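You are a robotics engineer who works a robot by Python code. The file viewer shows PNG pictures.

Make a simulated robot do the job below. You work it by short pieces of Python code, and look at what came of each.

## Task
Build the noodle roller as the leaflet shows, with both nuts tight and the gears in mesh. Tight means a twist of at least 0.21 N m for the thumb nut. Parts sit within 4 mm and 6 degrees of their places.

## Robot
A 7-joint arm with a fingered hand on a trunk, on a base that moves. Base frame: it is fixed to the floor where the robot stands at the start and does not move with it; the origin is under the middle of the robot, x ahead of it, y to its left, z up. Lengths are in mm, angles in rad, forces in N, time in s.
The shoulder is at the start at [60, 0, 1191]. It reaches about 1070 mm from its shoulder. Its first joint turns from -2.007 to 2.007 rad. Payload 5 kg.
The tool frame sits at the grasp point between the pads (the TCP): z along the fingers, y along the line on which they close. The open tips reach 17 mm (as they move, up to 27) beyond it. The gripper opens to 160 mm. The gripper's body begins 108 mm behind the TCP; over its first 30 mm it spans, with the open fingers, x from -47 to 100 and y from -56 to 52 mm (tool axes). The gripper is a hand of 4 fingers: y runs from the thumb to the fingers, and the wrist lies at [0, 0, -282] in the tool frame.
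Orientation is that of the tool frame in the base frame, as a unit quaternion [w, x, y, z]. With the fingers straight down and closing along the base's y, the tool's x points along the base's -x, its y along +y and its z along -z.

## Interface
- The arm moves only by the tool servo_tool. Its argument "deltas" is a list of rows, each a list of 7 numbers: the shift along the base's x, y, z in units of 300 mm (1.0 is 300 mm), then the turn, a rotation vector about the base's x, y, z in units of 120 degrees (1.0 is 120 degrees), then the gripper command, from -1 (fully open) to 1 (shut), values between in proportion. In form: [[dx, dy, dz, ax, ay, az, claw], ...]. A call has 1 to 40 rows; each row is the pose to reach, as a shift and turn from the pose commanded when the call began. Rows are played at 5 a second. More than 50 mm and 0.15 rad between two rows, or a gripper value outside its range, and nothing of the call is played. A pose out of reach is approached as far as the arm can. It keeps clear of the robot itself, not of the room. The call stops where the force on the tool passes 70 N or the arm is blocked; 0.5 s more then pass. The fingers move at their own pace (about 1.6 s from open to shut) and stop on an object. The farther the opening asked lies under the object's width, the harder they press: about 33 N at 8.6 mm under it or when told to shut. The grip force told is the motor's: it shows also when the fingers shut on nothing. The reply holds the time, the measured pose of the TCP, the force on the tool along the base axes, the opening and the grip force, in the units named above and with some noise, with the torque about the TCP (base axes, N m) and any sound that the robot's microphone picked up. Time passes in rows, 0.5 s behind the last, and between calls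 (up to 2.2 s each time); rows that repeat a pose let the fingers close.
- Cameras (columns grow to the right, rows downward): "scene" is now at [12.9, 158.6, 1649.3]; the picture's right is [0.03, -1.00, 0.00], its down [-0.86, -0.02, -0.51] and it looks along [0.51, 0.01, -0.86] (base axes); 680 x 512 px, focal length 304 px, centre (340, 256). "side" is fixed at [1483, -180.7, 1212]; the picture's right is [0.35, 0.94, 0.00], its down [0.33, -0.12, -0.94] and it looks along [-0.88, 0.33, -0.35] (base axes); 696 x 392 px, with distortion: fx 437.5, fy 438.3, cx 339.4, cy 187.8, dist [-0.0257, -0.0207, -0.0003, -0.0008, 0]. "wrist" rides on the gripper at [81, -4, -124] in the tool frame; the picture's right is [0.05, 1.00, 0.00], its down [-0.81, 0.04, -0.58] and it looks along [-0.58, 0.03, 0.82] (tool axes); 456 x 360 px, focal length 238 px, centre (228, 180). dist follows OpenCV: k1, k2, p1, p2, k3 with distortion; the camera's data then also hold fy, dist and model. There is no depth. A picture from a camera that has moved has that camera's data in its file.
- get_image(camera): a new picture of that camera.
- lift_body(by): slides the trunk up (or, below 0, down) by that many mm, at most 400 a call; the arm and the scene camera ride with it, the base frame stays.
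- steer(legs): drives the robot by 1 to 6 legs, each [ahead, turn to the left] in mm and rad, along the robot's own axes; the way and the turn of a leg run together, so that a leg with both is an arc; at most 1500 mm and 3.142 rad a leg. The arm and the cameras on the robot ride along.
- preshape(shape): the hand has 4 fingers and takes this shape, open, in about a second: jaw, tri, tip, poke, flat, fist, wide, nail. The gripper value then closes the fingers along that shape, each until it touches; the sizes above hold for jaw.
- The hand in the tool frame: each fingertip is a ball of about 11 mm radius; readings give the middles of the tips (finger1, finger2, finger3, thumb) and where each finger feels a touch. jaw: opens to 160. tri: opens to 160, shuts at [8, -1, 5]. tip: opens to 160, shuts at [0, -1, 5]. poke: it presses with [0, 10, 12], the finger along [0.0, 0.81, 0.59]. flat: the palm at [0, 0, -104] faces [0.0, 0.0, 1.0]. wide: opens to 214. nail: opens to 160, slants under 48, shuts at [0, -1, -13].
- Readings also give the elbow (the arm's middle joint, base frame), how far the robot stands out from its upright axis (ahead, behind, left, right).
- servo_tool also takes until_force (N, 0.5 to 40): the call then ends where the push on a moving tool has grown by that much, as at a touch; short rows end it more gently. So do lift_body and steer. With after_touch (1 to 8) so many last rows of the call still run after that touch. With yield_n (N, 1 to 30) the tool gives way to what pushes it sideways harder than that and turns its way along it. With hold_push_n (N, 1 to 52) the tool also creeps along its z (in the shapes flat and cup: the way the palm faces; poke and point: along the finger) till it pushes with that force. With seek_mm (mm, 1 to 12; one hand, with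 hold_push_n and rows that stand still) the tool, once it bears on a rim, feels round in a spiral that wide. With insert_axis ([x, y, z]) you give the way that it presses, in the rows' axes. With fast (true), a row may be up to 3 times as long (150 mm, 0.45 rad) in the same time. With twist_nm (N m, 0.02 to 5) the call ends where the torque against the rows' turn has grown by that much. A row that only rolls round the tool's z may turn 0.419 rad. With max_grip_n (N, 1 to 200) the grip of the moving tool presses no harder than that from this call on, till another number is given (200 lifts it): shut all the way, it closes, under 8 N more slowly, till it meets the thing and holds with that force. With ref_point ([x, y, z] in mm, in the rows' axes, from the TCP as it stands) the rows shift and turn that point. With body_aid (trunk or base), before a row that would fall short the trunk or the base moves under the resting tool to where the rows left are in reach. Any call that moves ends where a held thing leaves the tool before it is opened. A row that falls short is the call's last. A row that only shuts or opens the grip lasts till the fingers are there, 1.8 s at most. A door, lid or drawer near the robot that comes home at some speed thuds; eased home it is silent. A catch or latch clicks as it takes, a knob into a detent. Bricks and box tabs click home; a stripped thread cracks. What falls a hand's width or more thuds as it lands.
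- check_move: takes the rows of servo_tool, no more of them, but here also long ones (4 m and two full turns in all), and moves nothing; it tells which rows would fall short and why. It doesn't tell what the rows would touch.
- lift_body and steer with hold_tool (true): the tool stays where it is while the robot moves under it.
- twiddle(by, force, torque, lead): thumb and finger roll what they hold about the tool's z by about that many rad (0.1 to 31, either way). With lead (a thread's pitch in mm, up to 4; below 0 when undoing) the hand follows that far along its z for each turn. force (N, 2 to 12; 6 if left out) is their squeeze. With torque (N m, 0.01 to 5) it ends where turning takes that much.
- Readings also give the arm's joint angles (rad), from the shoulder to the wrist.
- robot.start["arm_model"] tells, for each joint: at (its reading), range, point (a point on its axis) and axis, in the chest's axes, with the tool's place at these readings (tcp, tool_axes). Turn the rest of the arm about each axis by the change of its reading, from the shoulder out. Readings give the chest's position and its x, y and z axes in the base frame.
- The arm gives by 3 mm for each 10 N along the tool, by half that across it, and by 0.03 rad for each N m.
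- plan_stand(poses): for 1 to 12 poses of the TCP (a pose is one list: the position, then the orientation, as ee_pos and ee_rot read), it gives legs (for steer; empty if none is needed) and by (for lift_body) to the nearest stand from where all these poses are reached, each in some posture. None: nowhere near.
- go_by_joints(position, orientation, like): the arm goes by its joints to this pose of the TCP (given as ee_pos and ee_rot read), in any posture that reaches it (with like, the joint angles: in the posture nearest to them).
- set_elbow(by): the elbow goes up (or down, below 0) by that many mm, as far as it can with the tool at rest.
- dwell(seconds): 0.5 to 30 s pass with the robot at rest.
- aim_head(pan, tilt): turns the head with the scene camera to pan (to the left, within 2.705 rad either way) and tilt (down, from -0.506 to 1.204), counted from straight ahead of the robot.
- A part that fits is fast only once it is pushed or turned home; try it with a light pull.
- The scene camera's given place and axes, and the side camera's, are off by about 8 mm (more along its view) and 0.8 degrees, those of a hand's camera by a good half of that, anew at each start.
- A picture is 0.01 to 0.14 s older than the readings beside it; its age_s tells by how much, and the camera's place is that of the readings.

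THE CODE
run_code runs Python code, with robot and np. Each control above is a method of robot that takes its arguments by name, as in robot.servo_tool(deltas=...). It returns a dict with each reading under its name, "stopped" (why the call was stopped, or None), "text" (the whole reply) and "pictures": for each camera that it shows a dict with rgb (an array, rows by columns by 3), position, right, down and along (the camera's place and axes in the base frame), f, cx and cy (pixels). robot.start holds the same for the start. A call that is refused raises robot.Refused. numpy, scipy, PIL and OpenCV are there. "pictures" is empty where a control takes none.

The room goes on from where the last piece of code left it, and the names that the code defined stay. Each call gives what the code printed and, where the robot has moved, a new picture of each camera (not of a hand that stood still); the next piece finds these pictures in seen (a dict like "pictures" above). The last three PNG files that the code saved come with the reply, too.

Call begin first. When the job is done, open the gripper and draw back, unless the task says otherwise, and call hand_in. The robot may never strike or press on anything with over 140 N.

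Request:
begin()

```text
The code runs in /workdir/runs/start0.
clock: 0.0
ee_pos: [483.7, -251.1, 1080.6]
ee_rot: [0.0, 0.001, 1.0, 0.0]
ft_force: [0.3, -0.3, 0.3]
torque: [0.0, -0.01, 0.04]
grip_width: 159.8
gripper_force: 0.0
shape: jaw
fingertips: [[30.3, 90.2, 7.0], [0.1, 89.9, 6.8], [-29.9, 89.8, 6.9], [0.1, -91.9, 3.7]]
joint angles: [0.471, 0.281, -0.077, 1.888, -0.283, 1.141, -2.442]
elbow: [186.7, -70.4, 1554.7]
trunk travel left (down, up): [-800.0, 190.0]
robot x, y, heading: [1.5, 0.3, -0.001]
stands out: [550.0, 302.0, 345.0, 360.0]
chest position: [-0.6, -0.4, 1191.0]
chest axes: [[1.0, 0.0, 0.0], [0.0, 1.0, 0.0], [0.0, 0.0, 1.0]]
head pan, tilt: [0.028, 1.033]
at 0 s; pictures: scene, wrist, side
```

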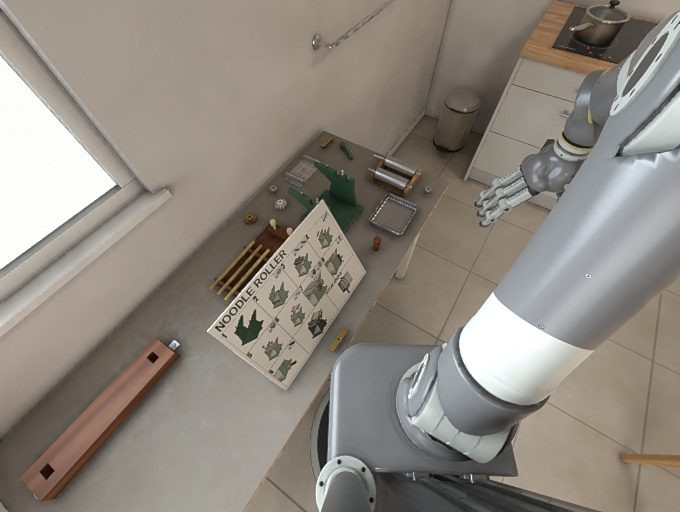

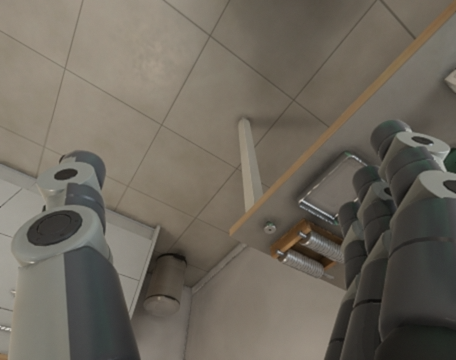

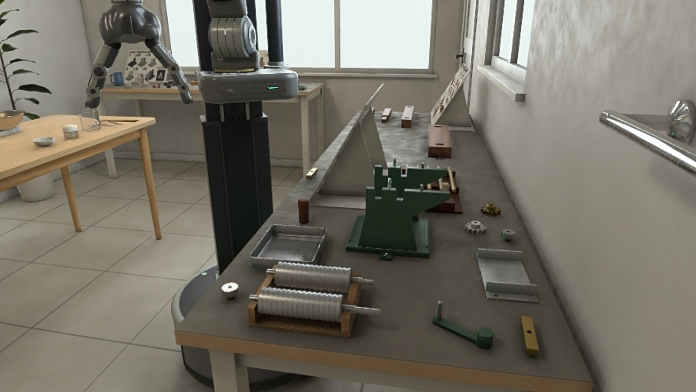

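```python
from PIL import Image
import cv2, os
print(os.getcwd())
S=robot.start
print({k:v for k,v in S.items() if k not in('pictures','text')})
for k,p in S['pictures'].items():
    print(k,{a:b for a,b in p.items() if a!='rgb'})
def crop(p,box,s,name):
    im=Image.fromarray(p['rgb'] if isinstance(p,dict) else p).crop(box)
    im=im.resize((int(im.width*s),int(im.height*s)),Image.LANCZOS)
    im.save(name)
crop(S['pictures']['scene'],(190,110,460,400),4,'a.png')
crop(S['pictures']['side'],(170,120,600,380),3,'b.png')
```

```text
/workdir/runs/start0
{'stopped': None, 'clock': 0.0, 'ee_pos': [483.7, -251.1, 1080.6], 'ee_rot': [0.0, 0.001, 1.0, 0.0], 'ft_force': [0.3, -0.3, 0.3], 'torque': [0.0, -0.01, 0.04], 'grip_width': 159.8, 'gripper_force': 0.0, 'shape': 'jaw', 'fingertips': [[30.3, 90.2, 7.0], [0.1, 89.9, 6.8], [-29.9, 89.8, 6.9], [0.1, -91.9, 3.7]], 'joint angles': [0.471, 0.281, -0.077, 1.888, -0.283, 1.141, -2.442], 'elbow': [186.7, -70.4, 1554.7], 'trunk travel left (down, up)': [-800.0, 190.0], 'robot x, y, heading': [1.5, 0.3, -0.001], 'stands out': [550.0, 302.0, 345.0, 360.0], 'chest position': [-0.6, -0.4, 1191.0], 'chest axes': [[1.0, 0.0, 0.0], [0.0, 1.0, 0.0], [0.0, 0.0, 1.0]], 'head pan, tilt': [0.028, 1.033], 'arm_model': {'at': [0.47106, 0.28065, -0.07732, 1.88862, -0.28344, 1.14075, -2.44084], 'range': [[-1.95477, 1.95477], [-0.31416, 2.70526], [-2.56563, 2.56563], [0.03491, 2.56563], [-2.86234, 2.86234], [-2.86234, 2.86234], [-3.00197, 3.00197]], 'point': [[60.0, 0.0, -99.9], [59.9, 0.0, 0.1], [88.6, -14.6, 111.6], [187.8, -68.5, 360.9], [295.3, -134.7, 322.8], [482.6, -252.1, 172.4], [482.6, -252.0, 102.4]], 'axis': [[0.0, 0.0, -1.0], [0.4538, 0.8911, 0.0], [0.2468, -0.1257, 0.9609], [0.5186, 0.8548, -0.0214], [0.7006, -0.4391, -0.5625], [0.6628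, 0.558, -0.4993], [0.0008, 0.0006, -1.0]], 'slides': [False, False, False, False, False, False, False], 'tcp': [482.8, -251.9, -109.3], 'tool_axes': [[-1.0, 0.0009, -0.0008], [0.0009, 1.0, 0.0006], [0.0008, 0.0006, -1.0]]}}
scene {'position': array([  12.9,  158.6, 1649.3]), 'right': array([ 0.0286, -0.9996,  0.    ]), 'down': array([-0.8589, -0.0245, -0.5115]), 'along': array([ 0.5113,  0.0146, -0.8593]), 'f': 303.7, 'cx': 340.0, 'cy': 256.0, 'age_s': 0.12}
wrist {'position': array([ 401.2, -255.3, 1205.2]), 'right': array([-5.110e-02,  9.987e-01, -5.000e-04]), 'down': array([0.8159, 0.042 , 0.5766]), 'along': array([ 0.5759,  0.029 , -0.817 ]), 'f': 237.9, 'cx': 228.0, 'cy': 180.0, 'age_s': 0.132}
side {'position': array([1483. , -180.7, 1212. ]), 'right': array([0.3492, 0.9371, 0.    ]), 'down': array([ 0.326 , -0.1215, -0.9375]), 'along': array([-0.8785,  0.3274, -0.3479]), 'f': 437.5, 'cx': 339.4, 'cy': 187.8, 'fy': 438.3, 'dist': array([-0.0257, -0.0207, -0.0003, -0.0008,  0.    ]), 'model': 'radial', 'age_s': 0.119}
at 0 s; pictures: a.png, b.png
```

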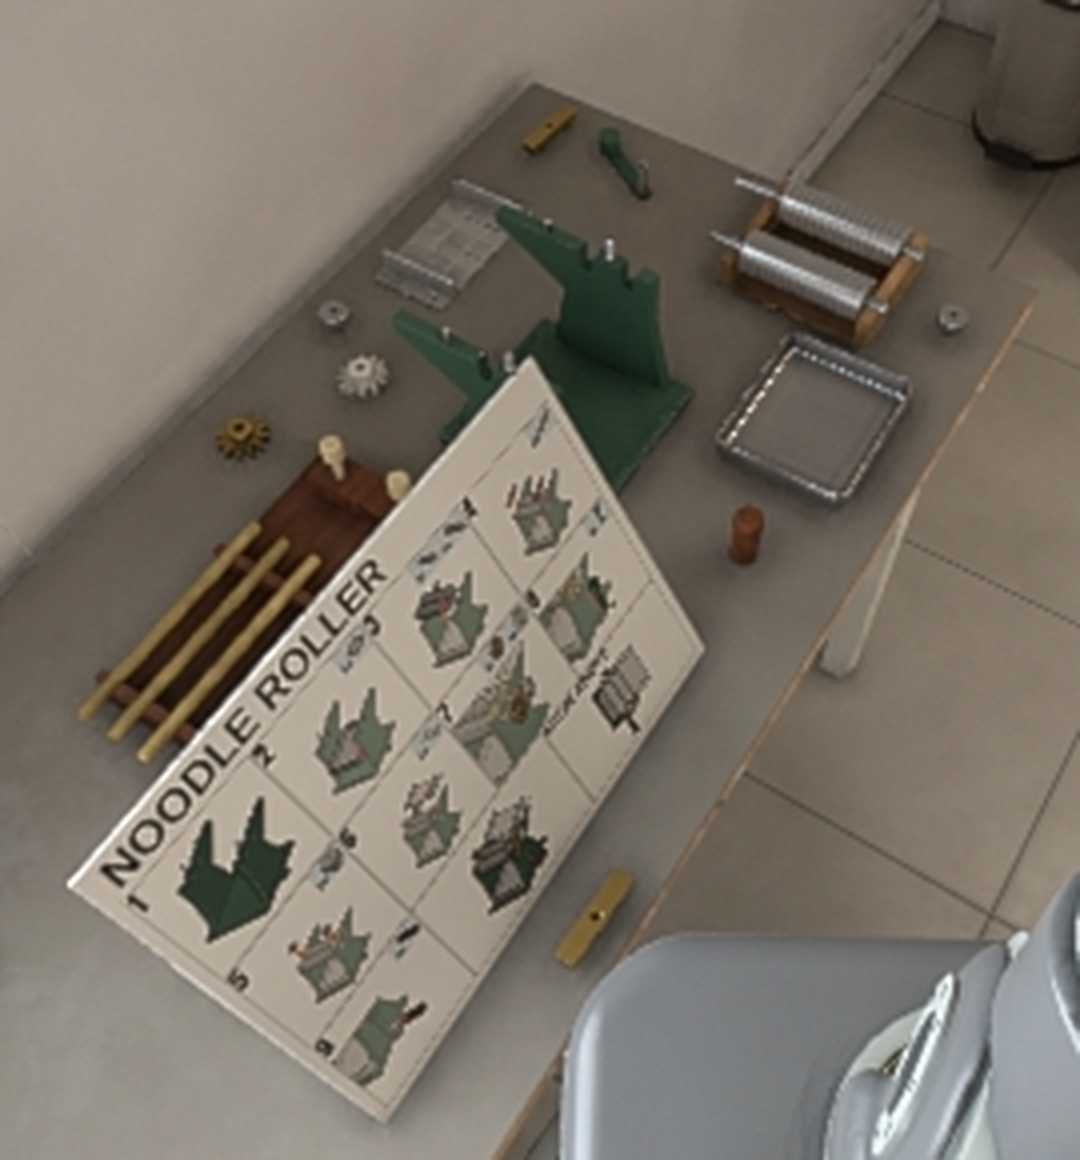

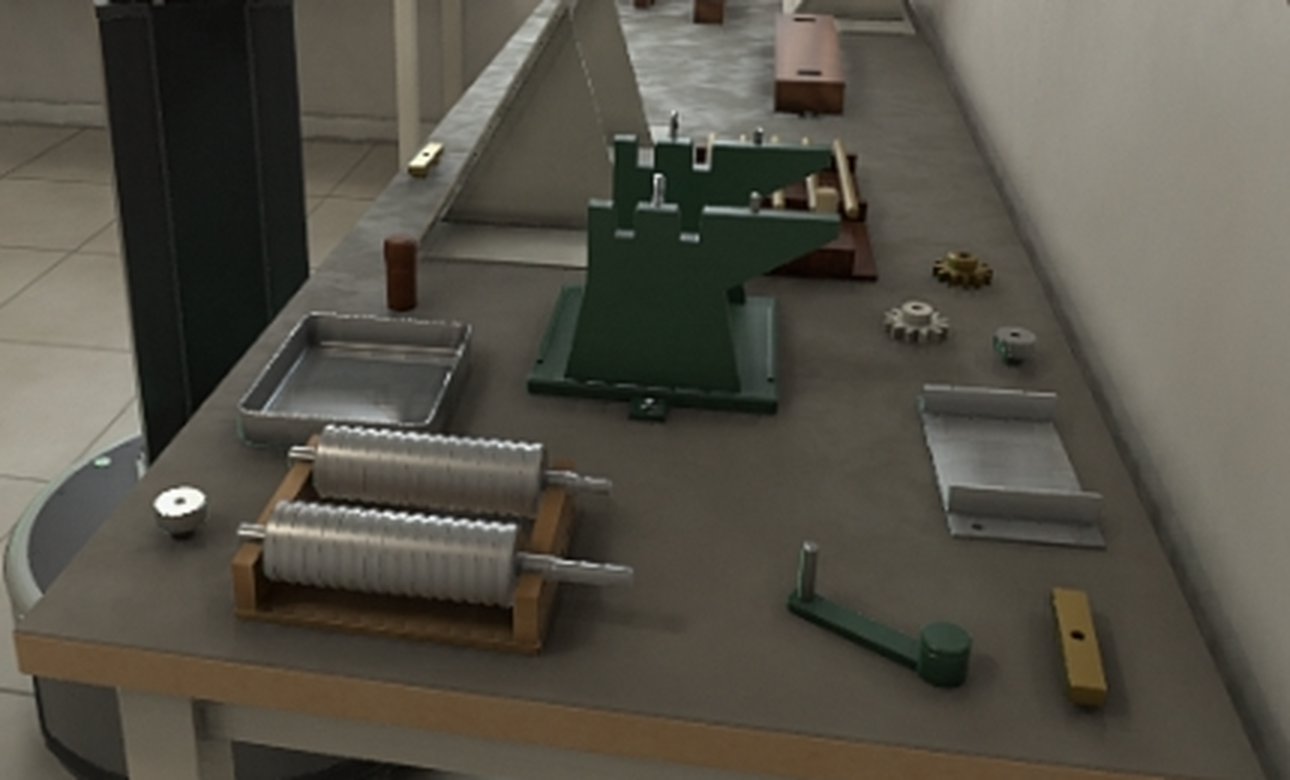

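```python
from scipy.spatial.transform import Rotation as Rot
np.set_printoptions(precision=3,suppress=True,linewidth=150)
def ray(p,u,v):
    fy=p.get('fy',p['f'])
    if 'dist' in p and p['dist'] is not None:
        K=np.array([[p['f'],0,p['cx']],[0,fy,p['cy']],[0,0,1.]])
        x,y=cv2.undistortPoints(np.array([[[u,v]]],float),K,np.array(p['dist'],float))[0,0]
    else:
        x=(u-p['cx'])/p['f'];y=(v-p['cy'])/fy
    d=np.array(p['along'])+x*np.array(p['right'])+y*np.array(p['down'])
    return np.array(p['position'],float),d/np.linalg.norm(d)
def proj(p,X):
    X=np.atleast_2d(np.array(X,float))-p['position']
    c=np.stack([X@p['right'],X@p['down'],X@p['along']],1)
    fy=p.get('fy',p['f'])
    K=np.array([[p['f'],0,p['cx']],[0,fy,p['cy']],[0,0,1.]])
    d=np.array(p['dist'],float) if 'dist' in p else np.zeros(5)
    return cv2.projectPoints(c,np.zeros(3),np.zeros(3),K,d)[0][:,0]
def onz(p,u,v,z):
    o,d=ray(p,u,v);return o+d*(z-o[2])/d[2]
def tri(obs):
    A=np.zeros((3,3));b=np.zeros(3);rs=[]
    for p,u,v in obs:
        o,d=ray(p,u,v);M=np.eye(3)-np.outer(d,d);A+=M;b+=M@o;rs.append((o,M))
    X=np.linalg.solve(A,b)
    return X,[round(float(np.linalg.norm(M@(X-o))),1) for o,M in rs]
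sc=S['pictures']['scene'];sd=S['pictures']['side']
def A(u,v):return (sc,190+u/4,110+v/4)
def B(u,v):return (sd,170+u/3,120+v/3)
pts={'corner':(A(1040,288),B(17,632)),'nut1':(A(952,316),B(180,500)),'nut2':(A(333,312),B(1014,338)),'gearW':(A(362,368),B(917,306)),'gearY':(A(242,428),B(963,256)),
'bar1':(A(549,127),B(1077,635)),'bar2':(A(597,915),B(426,157)),'knobtop':(A(748,515),B(400,243)),'stud1':(A(610,242),B(659,177)),'stud2':(A(509,355),B(674,114)),'crankhub':(A(608,138),B(945,636)),
'leafTR':(A(531,358),(sd,381,84)),'leafBR':(A(705,650),B(440,222))}
for k,o in pts.items(): print(k,*tri(o))
```

```text
corner [ 878.676 -234.813  777.486] [10.9, 10.9]
nut1 [ 820.92  -140.353  798.791] [8.0, 8.0]
nut2 [821.217 442.084 794.412] [8.9, 8.9]
gearW [753.234 407.237 795.205] [10.7, 10.7]
gearY [682.827 505.833 793.146] [10.6, 10.6]
bar1 [1091.752  250.745  793.032] [9.2, 9.2]
bar2 [254.714 176.923 788.015] [9.7, 9.7]
knobtop [571.03   61.717 830.243] [7.8, 7.8]
stud1 [772.381 178.971 933.406] [8.0, 8.0]
stud2 [648.238 253.954 932.91 ] [7.7, 7.7]
crankhub [1071.367  187.918  796.058] [9.1, 9.1]
leafTR [ 539.614  243.337 1072.912] [31.0, 31.0]
leafBR [466.412 110.798 801.473] [23.1, 23.1]
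at 0 s; pictures: none, as the robot has not moved
```

```python
ims=[]
for pan,tilt in [(-1.2,0.9),(-2.5,0.9),(2.3,0.9),(0.9,1.1)]:
    r=robot.aim_head(pan=pan,tilt=tilt)
    p=robot.get_image(camera='scene')['pictures']['scene']
    ims.append(p['rgb']); print(p['position'],p['along'])
Image.fromarray(np.vstack([np.hstack(ims[:2]),np.hstack(ims[2:])])).save('a.png')
print(r['text'])
e1=onz(sc,449,182,780);e2=onz(sc,243,511,780);print(e1,e2,np.degrees(np.arctan2(*(e1-e2)[[1,0]])))
for uv in [(704,650),(385,1122)]: print(onz(*A(*uv),785))
```

```text
[ -30.3   80.  1659.7] [ 0.225 -0.58  -0.783]
[-125.7  107.3 1659.7] [-0.498 -0.372 -0.783]
[-114.6  217.7 1659.8] [-0.415  0.464 -0.783]
[ -17.9  209.7 1644.6] [ 0.281  0.356 -0.891]
clock: 9.8
ee_pos: [483.7, -251.1, 1080.6]
ee_rot: [0.0, 0.001, 1.0, 0.0]
ft_force: [0.6, -0.2, -0.5]
torque: [-0.01, -0.01, 0.0]
grip_width: 159.8
gripper_force: 0.1
shape: jaw
fingertips: [[30.3, 90.2, 7.0], [0.1, 89.9, 6.8], [-29.9, 89.8, 6.9], [0.1, -91.9, 3.7]]
joint angles: [0.471, 0.281, -0.077, 1.888, -0.283, 1.141, -2.44]
elbow: [186.7, -70.4, 1554.7]
trunk travel left (down, up): [-800.0, 190.0]
robot x, y, heading: [1.5, 0.3, -0.001]
stands out: [550.0, 302.0, 345.0, 360.0]
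chest position: [-0.5, -0.4, 1191.0]
chest axes: [[1.0, 0.0, -0.0001], [0.0, 1.0, 0.0], [0.0001, 0.0, 1.0]]
head pan, tilt: [0.902, 1.101]
[ 877.678 -241.57   780.   ] [-134.822  369.922  780.   ] -31.12956323534983
[467.985  88.15  785.   ]
[113.079 302.404 785.   ]
at 10 s; pictures: scene, wrist, side, a.png
```

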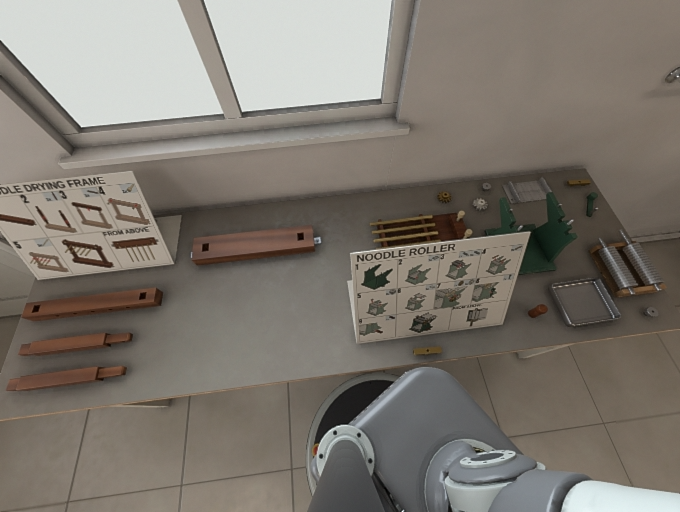

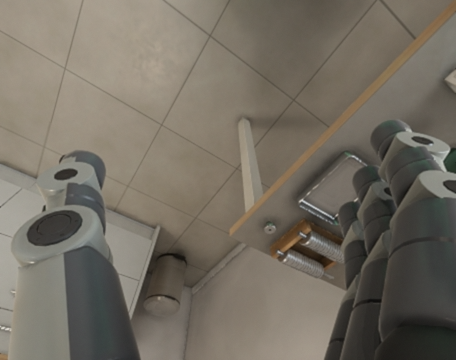

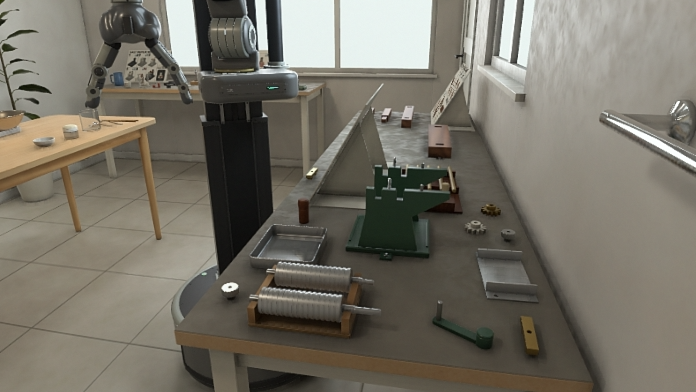

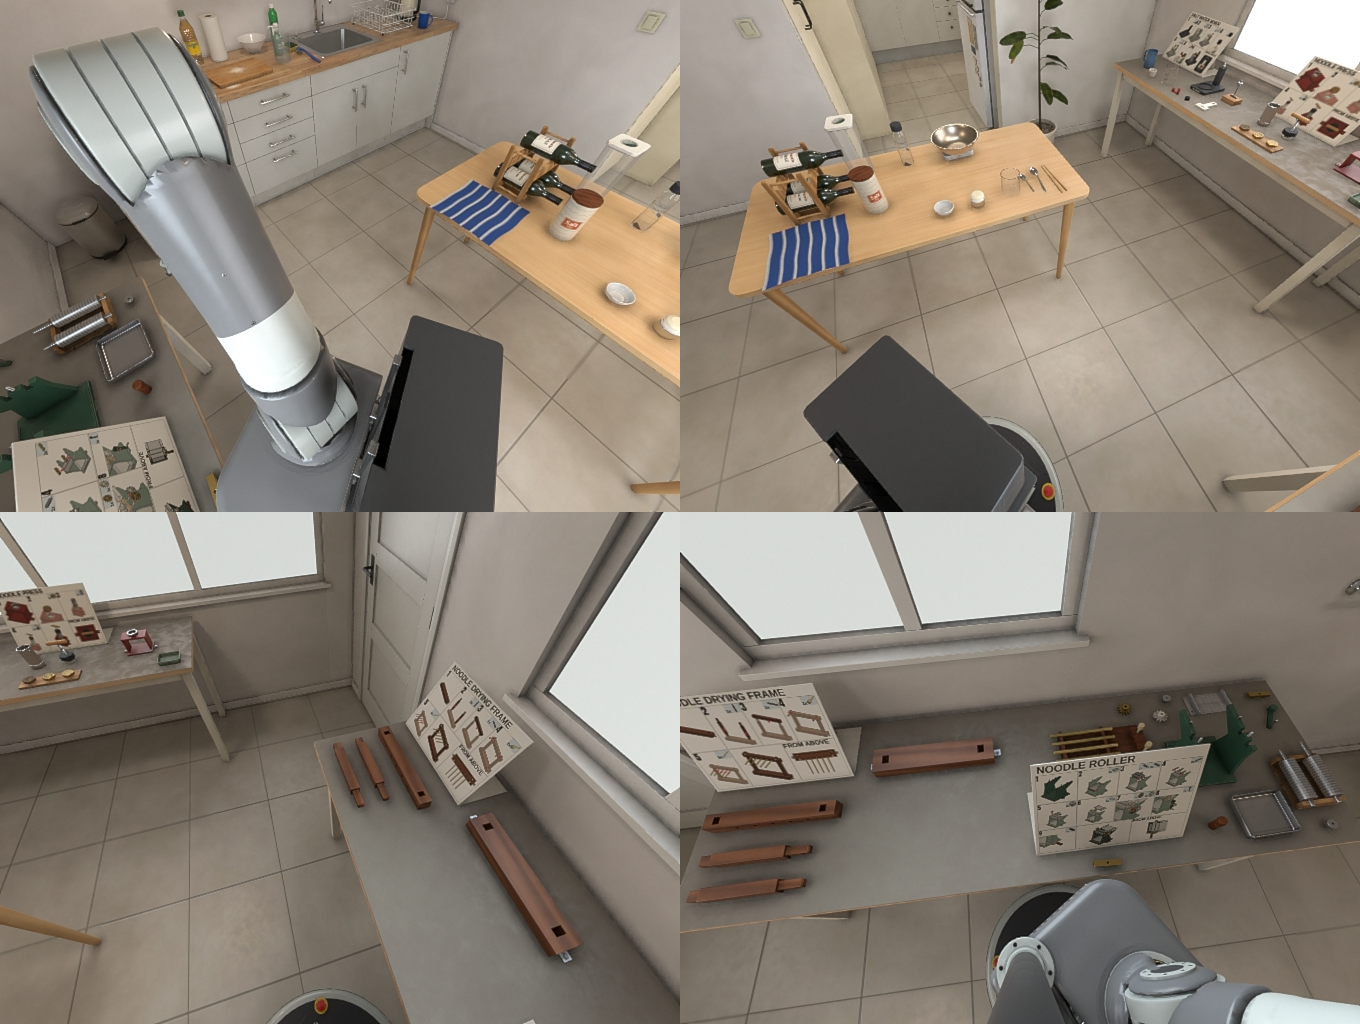

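```python
th=np.radians(-31.1)
U=np.array([np.cos(th),np.sin(th),0]);V=np.array([-np.sin(th),np.cos(th),0]);Z=np.array([0,0,1.])
RT=np.stack([U,V,Z],1)   # table->base
def T(x): return RT.T@np.array(x,float)
def W(x): return RT@np.array(x,float)
last=r
def brief(r):
    global last
    last=r
    R=Rot.from_quat(np.roll(r['ee_rot'],-1)).as_matrix()
    print('stop:',r['stopped'],'| T',T(r['ee_pos']).round(1),'z',T(R[:,2]).round(3),'y',T(R[:,1]).round(3),'F',T(r['ft_force']).round(1),'M',T(r['torque']).round(2),'w',r['grip_width'],'g',r['gripper_force'])
r=robot.lift_body(by=100);brief(r)
a=np.radians(-31.1-5)
r=robot.steer(legs=[[0,a],[500,0],[0,np.radians(58.9)-a]]);brief(r);print(r['text'])
r=robot.aim_head(pan=0.0,tilt=1.1)
```

```text
stop: None | T [ 542.1   33.4 1180.3] z [ 0.  0. -1.] y [-0.515  0.857  0.   ] F [0.2 0.  0.9] M [-0.03  0.01  0.01] w 159.8 g 0.0
stop: None | T [ 742.4  442.7 1180.4] z [ 0.  0. -1.] y [-1.   -0.01  0.  ] F [0.  0.  0.7] M [-0.01 -0.04  0.02] w 159.8 g 0.1
clock: 20.1
ee_pos: [864.4, -4.4, 1180.4]
ee_rot: [0.0, -0.496, 0.868, 0.0]
ft_force: [0.0, 0.0, 0.7]
torque: [-0.03, -0.03, 0.02]
grip_width: 159.8
gripper_force: 0.1
shape: jaw
fingertips: [[30.2, 90.1, 5.9], [-0.5, 89.6, 6.3], [-30.4, 90.7, 5.7], [0.1, -91.9, 3.7]]
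joint angles: [0.473, 0.278, -0.072, 1.887, -0.29, 1.148, -2.438]
elbow: [555.1, -164.9, 1648.6]
trunk travel left (down, up): [-897.0, 93.0]
robot x, y, heading: [403.5, -292.1, 1.039]
stands out: [550.0, 302.0, 345.0, 359.0]
chest position: [401.7, -294.0, 1288.6]
chest axes: [[0.5062, 0.8624, -0.0001], [-0.8624, 0.5062, -0.0001], [-0.0001, 0.0001, 1.0]]
head pan, tilt: [0.902, 1.101]
at 22 s; pictures: scene, wrist, side
```

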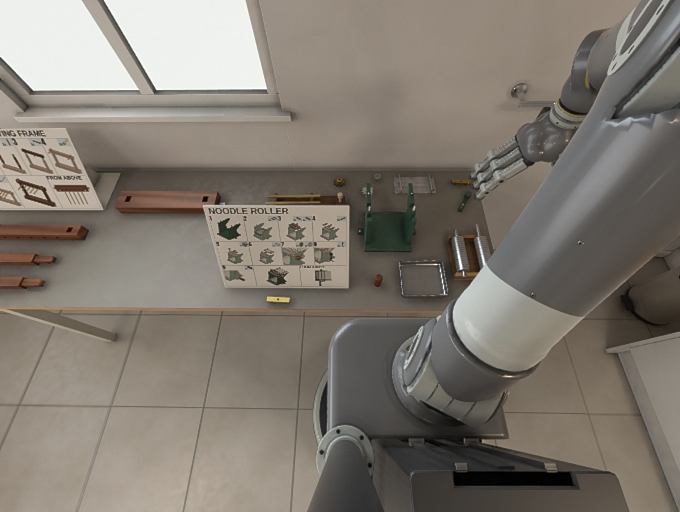

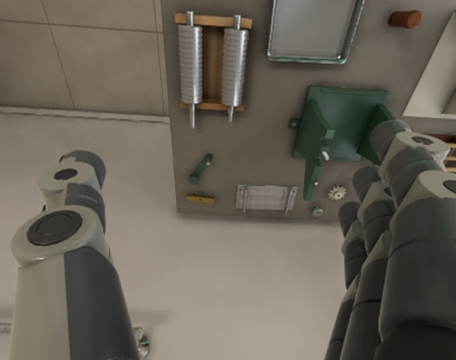

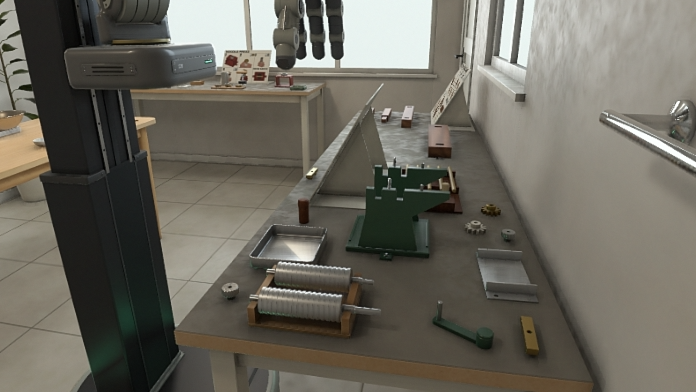

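```python
def toT(p):
    q=dict(p)
    for k in('position','right','down','along'): q[k]=T(p[k])
    return q
PICS=[]
def snap(cam='wrist'):
    r=robot.get_image(camera=cam);p=toT(r['pictures'][cam]);p['cam']=cam
    p['ee']=pose(last);p['id']=len(PICS);PICS.append(p);return p
def pose(r=None):
    r=r or last
    return T(r['ee_pos']),RT.T@Rot.from_quat(np.roll(r['ee_rot'],-1)).as_matrix()
def quat(R): return list(np.roll(Rot.from_matrix(RT@R).as_quat(),1))
def ori(z,y):
    z=np.array(z,float);z/=np.linalg.norm(z);y=np.array(y,float);y-=z*(y@z);y/=np.linalg.norm(y)
    return np.stack([np.cross(y,z),y,z],1)
def rx(d):return Rot.from_euler('x',d,degrees=True).as_matrix()
def ry(d):return Rot.from_euler('y',d,degrees=True).as_matrix()
def rz(d):return Rot.from_euler('z',d,degrees=True).as_matrix()
G={'c':-1.0}
def w2c(w): return float(np.clip(1-w/80,-1,1))
def mkrows(dp,rv,c,step=40,rstep=0.12,hold=0):
    n=int(max(1,np.ceil(np.linalg.norm(dp)/step),np.ceil(np.linalg.norm(rv)/rstep)))
    rows=[list(W(dp)*k/n/300)+list(W(rv)*k/n/np.radians(120))+[c] for k in range(1,n+1)]
    return rows+[rows[-1]]*hold
def rel(dp=(0,0,0),rv=(0,0,0),w=None,step=40,rstep=0.12,hold=0,quiet=False,**kw):
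    global last
    if w is not None:G['c']=w2c(w)
    rows=mkrows(np.array(dp,float),np.array(rv,float),G['c'],step,rstep,hold)
    assert len(rows)<=40,len(rows)
    r=robot.servo_tool(deltas=[[float(x) for x in a] for a in rows],**kw);last=r
    if not quiet or r['stopped']: brief(r)
    return r
def move(p=None,R=None,**kw):
    p0,R0=pose()
    dp=np.zeros(3) if p is None else np.array(p,float)-p0
    rv=np.zeros(3) if R is None else Rot.from_matrix(R@R0.T).as_rotvec()
    return rel(dp,rv,**kw)
def chk(p,R):
    p0,R0=pose()
    rows=mkrows(np.array(p,float)-p0,Rot.from_matrix(R@R0.T).as_rotvec(),G['c'],60,0.2)
    r=robot.check_move(deltas=[[float(x) for x in a] for a in rows]);return r['text']
def gj(p,R,like=None):
    kw={} if like is None else {'like':list(like)}
    r=robot.go_by_joints(position=[float(x) for x in W(p)],orientation=[float(x) for x in quat(R)],**kw);brief(r);print(r['joint angles']);return r
last=robot.dwell(seconds=0.5)
s1=snap('scene');s0=toT(sc);sdT=toT(sd)
crop(s1,(190,160,510,320),4,'a.png')
print(tri([(s0,190+531/4,110+358/4),(s1,349,204)]),tri([(s0,190+68/4,110+884/4),(s1,203,205)]),tri([(s0,190+705/4,110+650/4),(s1,349,289)]),tri([(s0,190+385/4,110+1122/4),(s1,224,288)]))
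print(T(last['chest position']))
w0=snap();p,R=pose();print(R.T@(w0['position']-p),R.T@w0['right'],R.T@w0['down'],R.T@w0['along'])
```

```text
(array([ 357.76 ,  475.967, 1041.822]), [6.3, 6.3]) (array([ -60.383,  479.972, 1029.6  ]), [3.8, 3.8]) (array([364.288, 324.095, 772.968]), [5.4, 5.4]) (array([-57.756, 322.651, 777.625]), [4.0, 4.0])
[ 495.961  -44.285 1288.6  ]
[  81.602   -4.328 -124.7  ] [0.052 0.999 0.   ] [-0.815  0.043 -0.578] [-0.577  0.03   0.816]
at 22 s; pictures: scene, wrist, side, a.png
```

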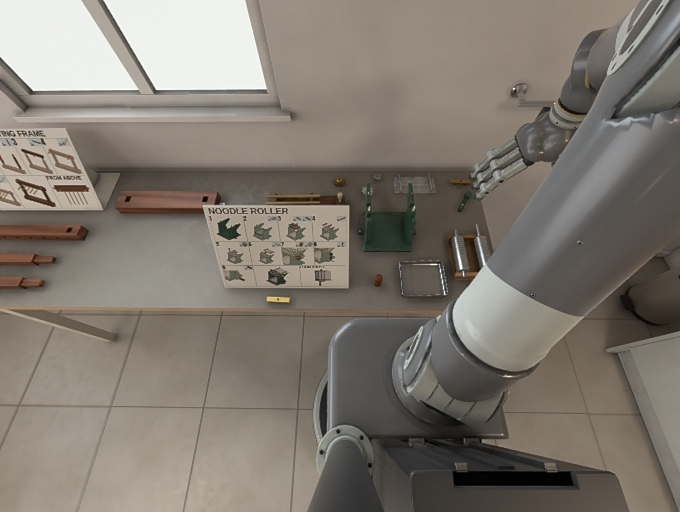

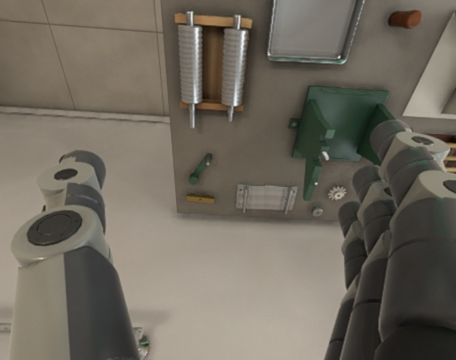

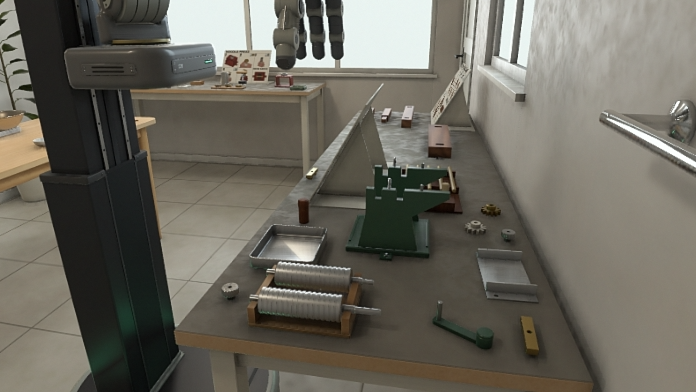

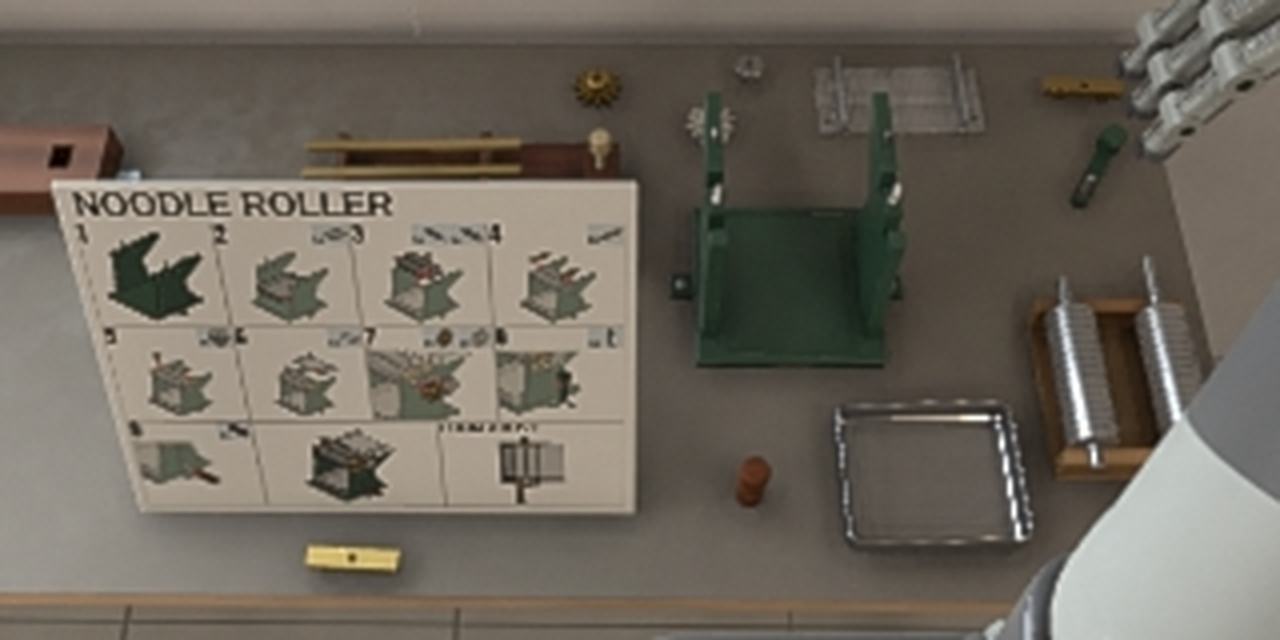

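```python
RD=ori([0,0,-1],[-1,0,0])
R1=rx(25)@RD
print(R1)
print(chk([150,290,1180],R1))
r=move([150,290,1180],R1);print(r['joint angles'],T(r['elbow']))
print(chk([150,295,970],R1))
```

```text
[[ 0.    -1.     0.   ]
 [-0.906  0.     0.423]
 [-0.423  0.    -0.906]]
every row is in reach
fingertips at the last pose, as now bent (base frame): [[188.0, 196.0, 1163.0], [202.0, 219.0, 1176.0], [216.0, 243.0, 1188.0], [357.0, 125.0, 1178.0]]
stop: None | T [ 150.6  287.5 1182.1] z [ 0.001  0.421 -0.907] y [-1.     0.003  0.   ] F [-0.4  0.3  0.6] M [0.   0.   0.03] w 159.8 g 0.2
[0.052, 0.173, 1.264, 2.251, -1.066, 0.988, -0.077] [ 461.087   96.193 1666.4  ]
every row is in reach
fingertips at the last pose, as now bent (base frame): [[191.0, 203.0, 951.0], [205.0, 226.0, 964.0], [219.0, 249.0, 976.0], [361.0, 132.0, 965.0]]
at 26 s; pictures: scene, wrist, side
```

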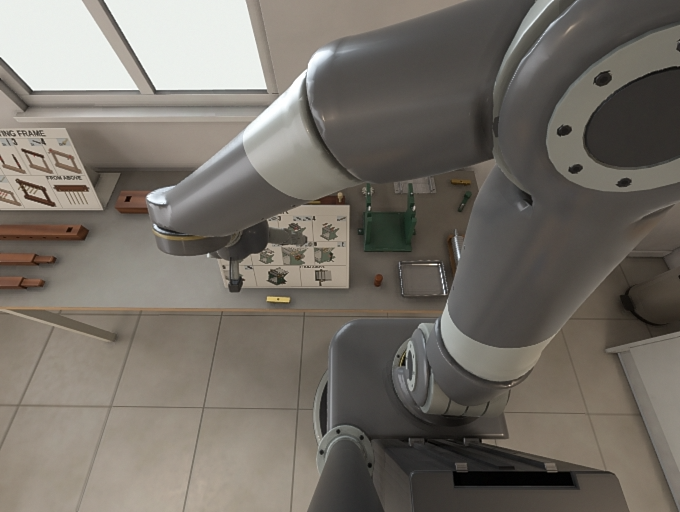

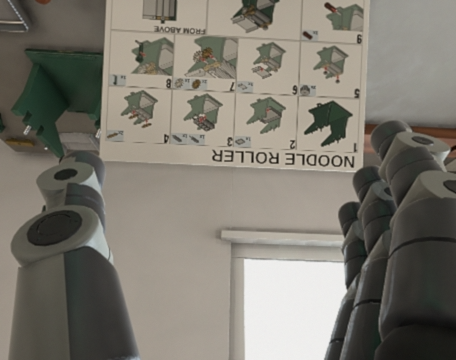

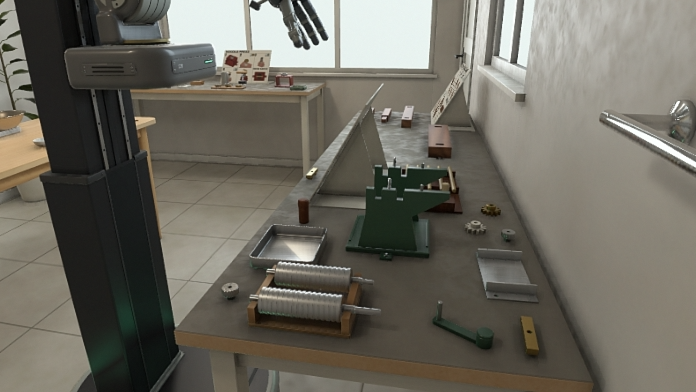

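```python
LO=np.array([-60,323,780.]);LX=np.array([1.,0,0]);LY=np.array([0,.5,.866]);LN=np.array([0,-.866,.5])
def rect(p,O,X,Y,xr,yr,s,interp=cv2.INTER_CUBIC):
    xs=np.arange(xr[0],xr[1],1/s);ys=np.arange(yr[1],yr[0],-1/s)
    gx,gy=np.meshgrid(xs,ys)
    P=np.array(O,float)+gx[...,None]*np.array(X,float)+gy[...,None]*np.array(Y,float)-p['position']
    c=np.stack([P@p['right'],P@p['down'],P@p['along']],-1)
    x=c[...,0]/c[...,2];y=c[...,1]/c[...,2]
    if 'dist' in p:
        k1,k2,p1,p2,k3=p['dist'];r2=x*x+y*y;f=1+k1*r2+k2*r2*r2
        x,y=x*f+2*p1*x*y+p2*(r2+2*x*x),y*f+p1*(r2+2*y*y)+2*p2*x*y
    u=(x*p['f']+p['cx']-0.5).astype(np.float32);v=(y*p.get('fy',p['f'])+p['cy']-0.5).astype(np.float32)
    return cv2.remap(p['rgb'],u,v,interp)
r=move([150,305,970],R1,hold=2)
p=snap();Image.fromarray(rect(p,LO,LX,LY,(-10,430),(-10,310),3)).save('a.png')
```

```text
stop: None | T [148.6 305.7 970.3] z [ 0.001  0.421 -0.907] y [-1.     0.003  0.   ] F [0.5 0.3 0.4] M [ 0.   -0.02  0.04] w 159.8 g 0.0
at 28 s; pictures: scene, wrist, side, a.png
```

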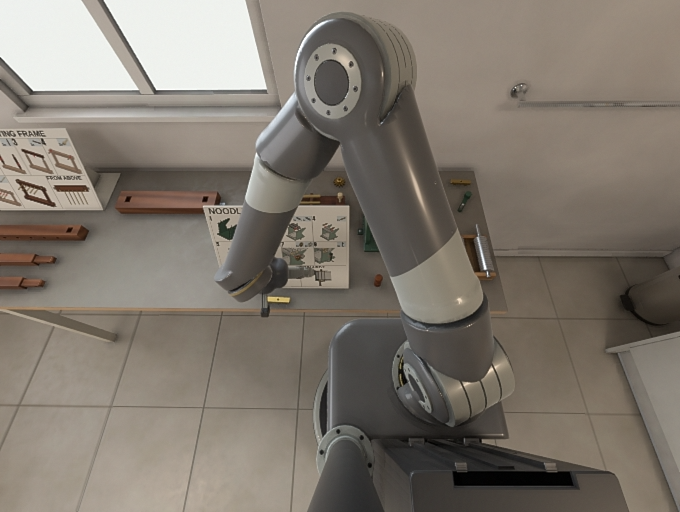

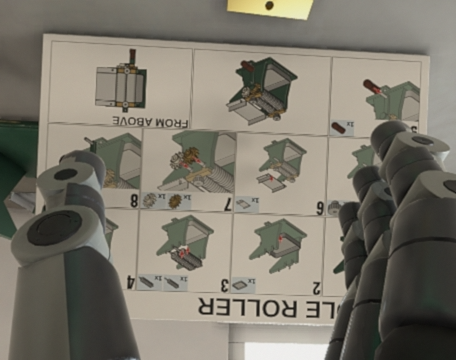

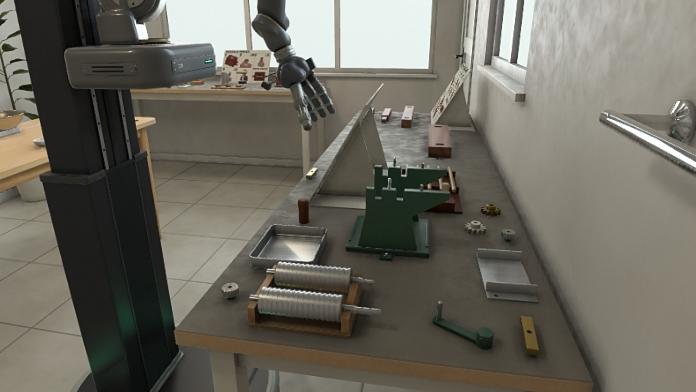

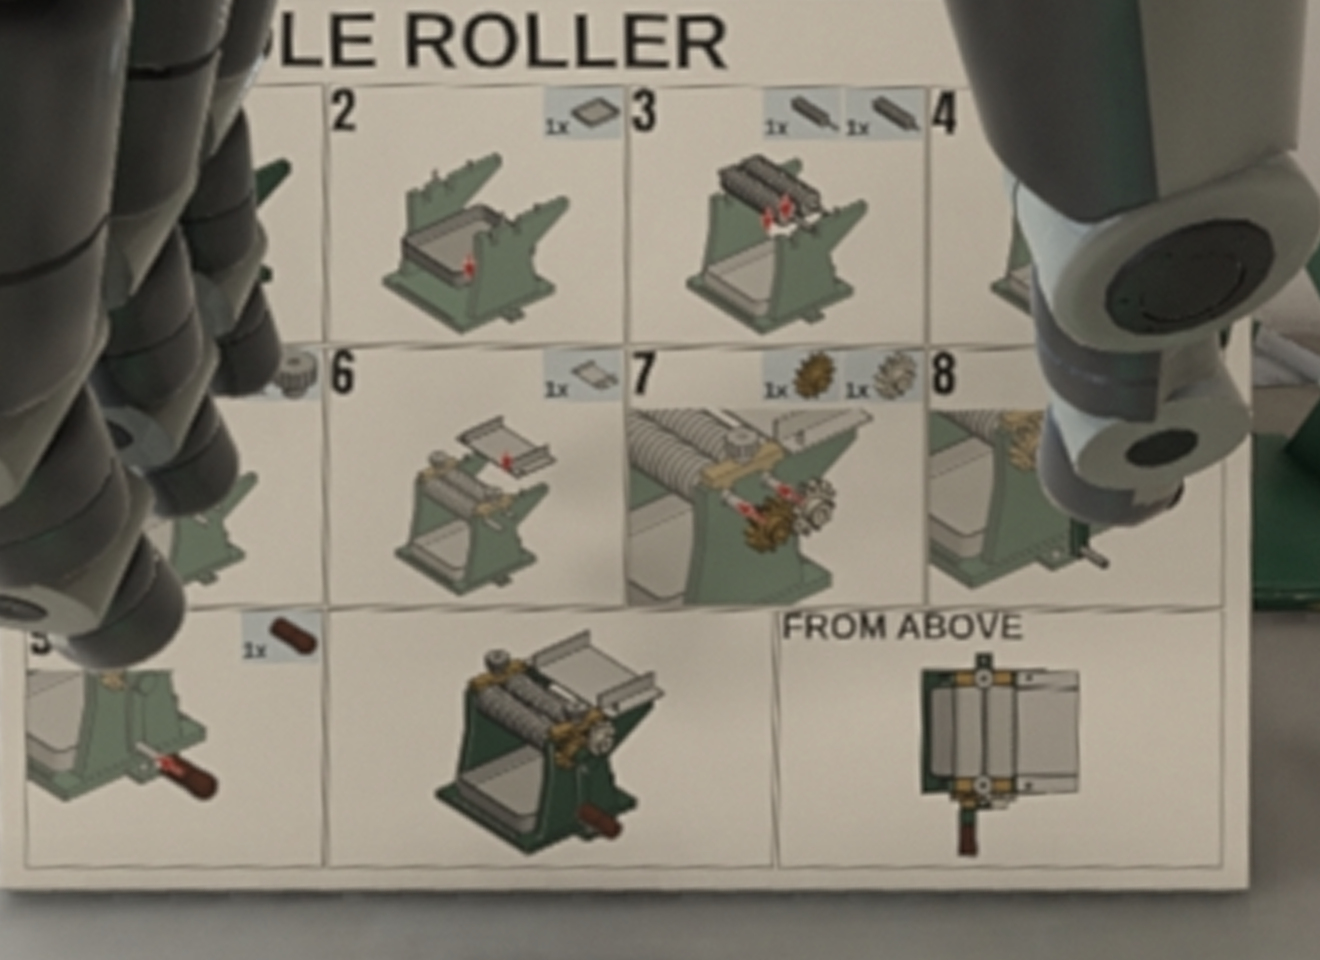

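```python
R2=rx(57)@RD
def lp(x,y,d=48): return LO+x*LX+(y+22)*LY+d*LN
print(chk(lp(248,238,70),R2))
r=move(lp(248,238,80),R2);print(r['joint angles'])
tiles=[]
def view_panel(x,y,w=104):
    move(lp(x,y),R2,hold=2,until_force=None) if False else move(lp(x,y),R2,hold=2)
    ps=[snap() for i in range(3)]
    return np.mean([rect(p,LO,LX,LY,(x-w/2,x+w/2),(y-48,y+48),6).astype(float) for p in ps],0).astype(np.uint8)
tiles=[view_panel(x,238) for x in (248,348)]
Image.fromarray(np.hstack(tiles)).save('a.png')
```

```text
every row is in reach
fingertips at the last pose, as now bent (base frame): [[282.0, 276.0, 1010.0], [290.0, 290.0, 1035.0], [298.0, 304.0, 1061.0], [445.0, 196.0, 1037.0]]
stop: None | T [ 187.5  386.5 1043.1] z [-0.003  0.839 -0.545] y [-1.    -0.005 -0.001] F [ 1.   0.5 -0.1] M [-0.02  0.01  0.  ] w 159.8 g 0.0
[-0.681, 0.67, 0.478, 2.429, -2.386, 1.438, 0.918]
stop: None | T [ 188.8  411.  1029.6] z [-0.001  0.839 -0.544] y [-1.    -0.003 -0.004] F [-0.9 -0.4 -0.2] M [-0.02  0.03  0.01] w 159.8 g 0.1
stop: None | T [ 265.4  411.1 1028.8] z [ 0.004  0.839 -0.544] y [-1.     0.002 -0.004] F [-0.  -0.1  0. ] M [-0.01  0.01  0.02] w 159.8 g 0.0
at 31 s; pictures: scene, wrist, side, a.png
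```

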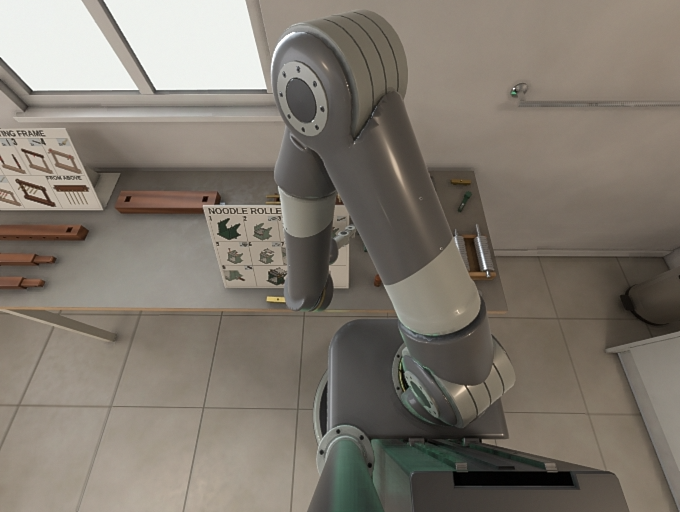

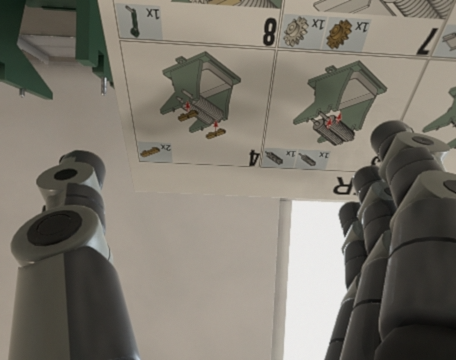

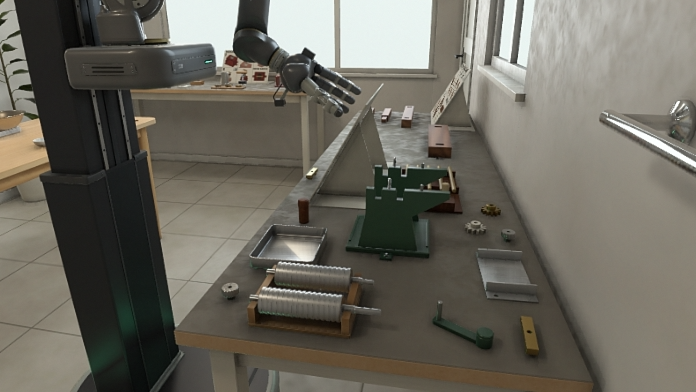

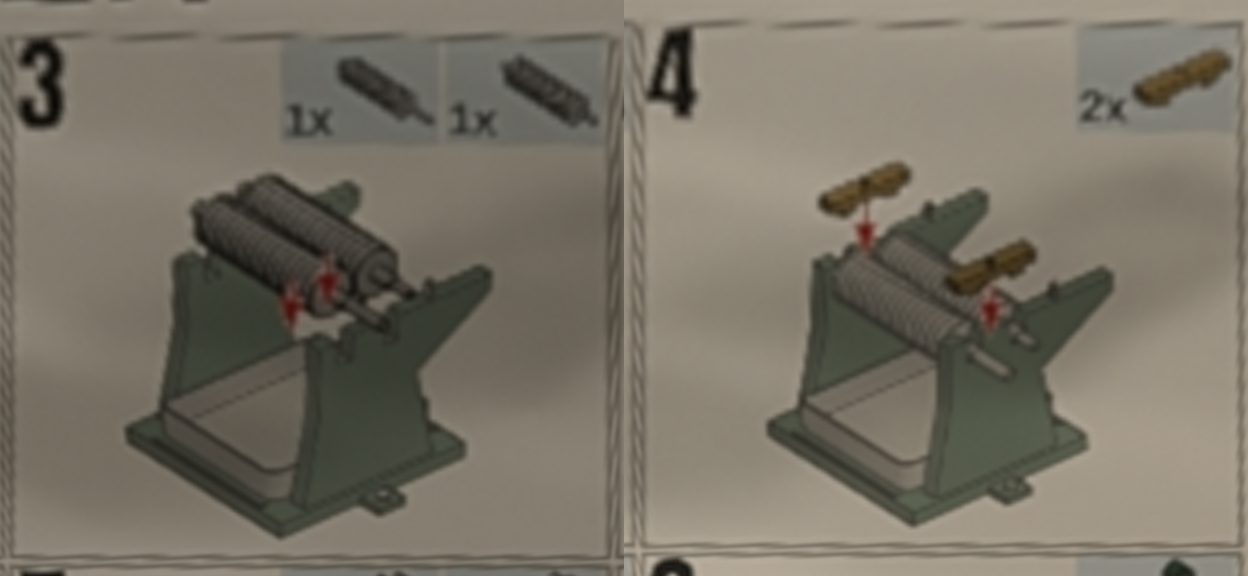

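```python
print(last['text'][:400])
def view_panel(x,y,w=104,xm=None):
    move(lp(x if xm is None else xm,y,45),R2,hold=2)
    ps=[snap() for i in range(3)]
    im=np.mean([rect(p,LO,LX,LY,(x-w/2,x+w/2),(y-48,y+48),6).astype(float) for p in ps],0)
    return np.clip(im*225/np.percentile(im,97),0,255).astype(np.uint8)
t2=view_panel(148,238);t1=view_panel(48,238);t5=view_panel(48,151);t6=view_panel(148,151);t7=view_panel(248,151);t8=view_panel(348,151,xm=320)
Image.fromarray(np.hstack([t1,t2])).save('a.png');Image.fromarray(np.hstack([t5,t6])).save('b.png');Image.fromarray(np.hstack([t7,t8])).save('c.png')
print(T(last['elbow']))
```

```text
clock: 31.1
ee_pos: [439.6, 214.9, 1028.8]
ee_rot: [0.417, -0.432, 0.765, 0.233]
ft_force: [-0.1, -0.1, 0.0]
torque: [0.0, 0.01, 0.02]
grip_width: 159.8
gripper_force: 0.0
shape: jaw
fingertips: [[30.2, 90.1, 5.9], [-0.5, 89.6, 6.3], [-30.4, 90.7, 5.7], [0.1, -91.9, 3.7]]
joint angles: [-0.579, 0.672, 0.365, 2.562, -2.613, 1.433, 1.058]
elbow: [406.8, 27.8, 1567.8]
out of reach, approached as far 
stop: None | T [  89.2  413.3 1028.2] z [ 0.001  0.84  -0.543] y [-1.     0.001  0.001] F [ 0.7 -0.8 -0.2] M [-0.02 -0.    0.01] w 159.8 g 0.1
stop: None | T [ -12.8  415.9 1028.7] z [-0.001  0.838 -0.545] y [-1.     0.     0.001] F [ 0.2 -0.5  0.1] M [-0.02  0.06  0.  ] w 159.8 g 0.0
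stop: None | T [-12.1 370.5 950.7] z [ 0.002  0.839 -0.543] y [-1.     0.004  0.002] F [-0.1 -0.8 -0.8] M [ 0.01  0.01 -0.01] w 159.8 g 0.0
stop: None | T [ 89.4 369.9 953.1] z [-0.003  0.839 -0.545] y [-1.    -0.005 -0.001] F [-0.7 -0.3  0.1] M [ 0.02 -0.01 -0.03] w 159.8 g 0.1
stop: None | T [185.7 370.7 952. ] z [ 0.001  0.839 -0.544] y [-1.     0.001 -0.001] F [-0.8  0.3 -0.8] M [ 0.01 -0.02 -0.02] w 159.8 g 0.1
stop: None | T [250.9 370.8 952.3] z [ 0.002  0.837 -0.547] y [-1.     0.002 -0.002] F [0.  0.  0.5] M [ 0.01 -0.01  0.01] w 159.8 g 0.0
[ 249.73  247.93 1483.5 ]
at 38 s; pictures: scene, wrist, side, a.png, b.png, c.png
```

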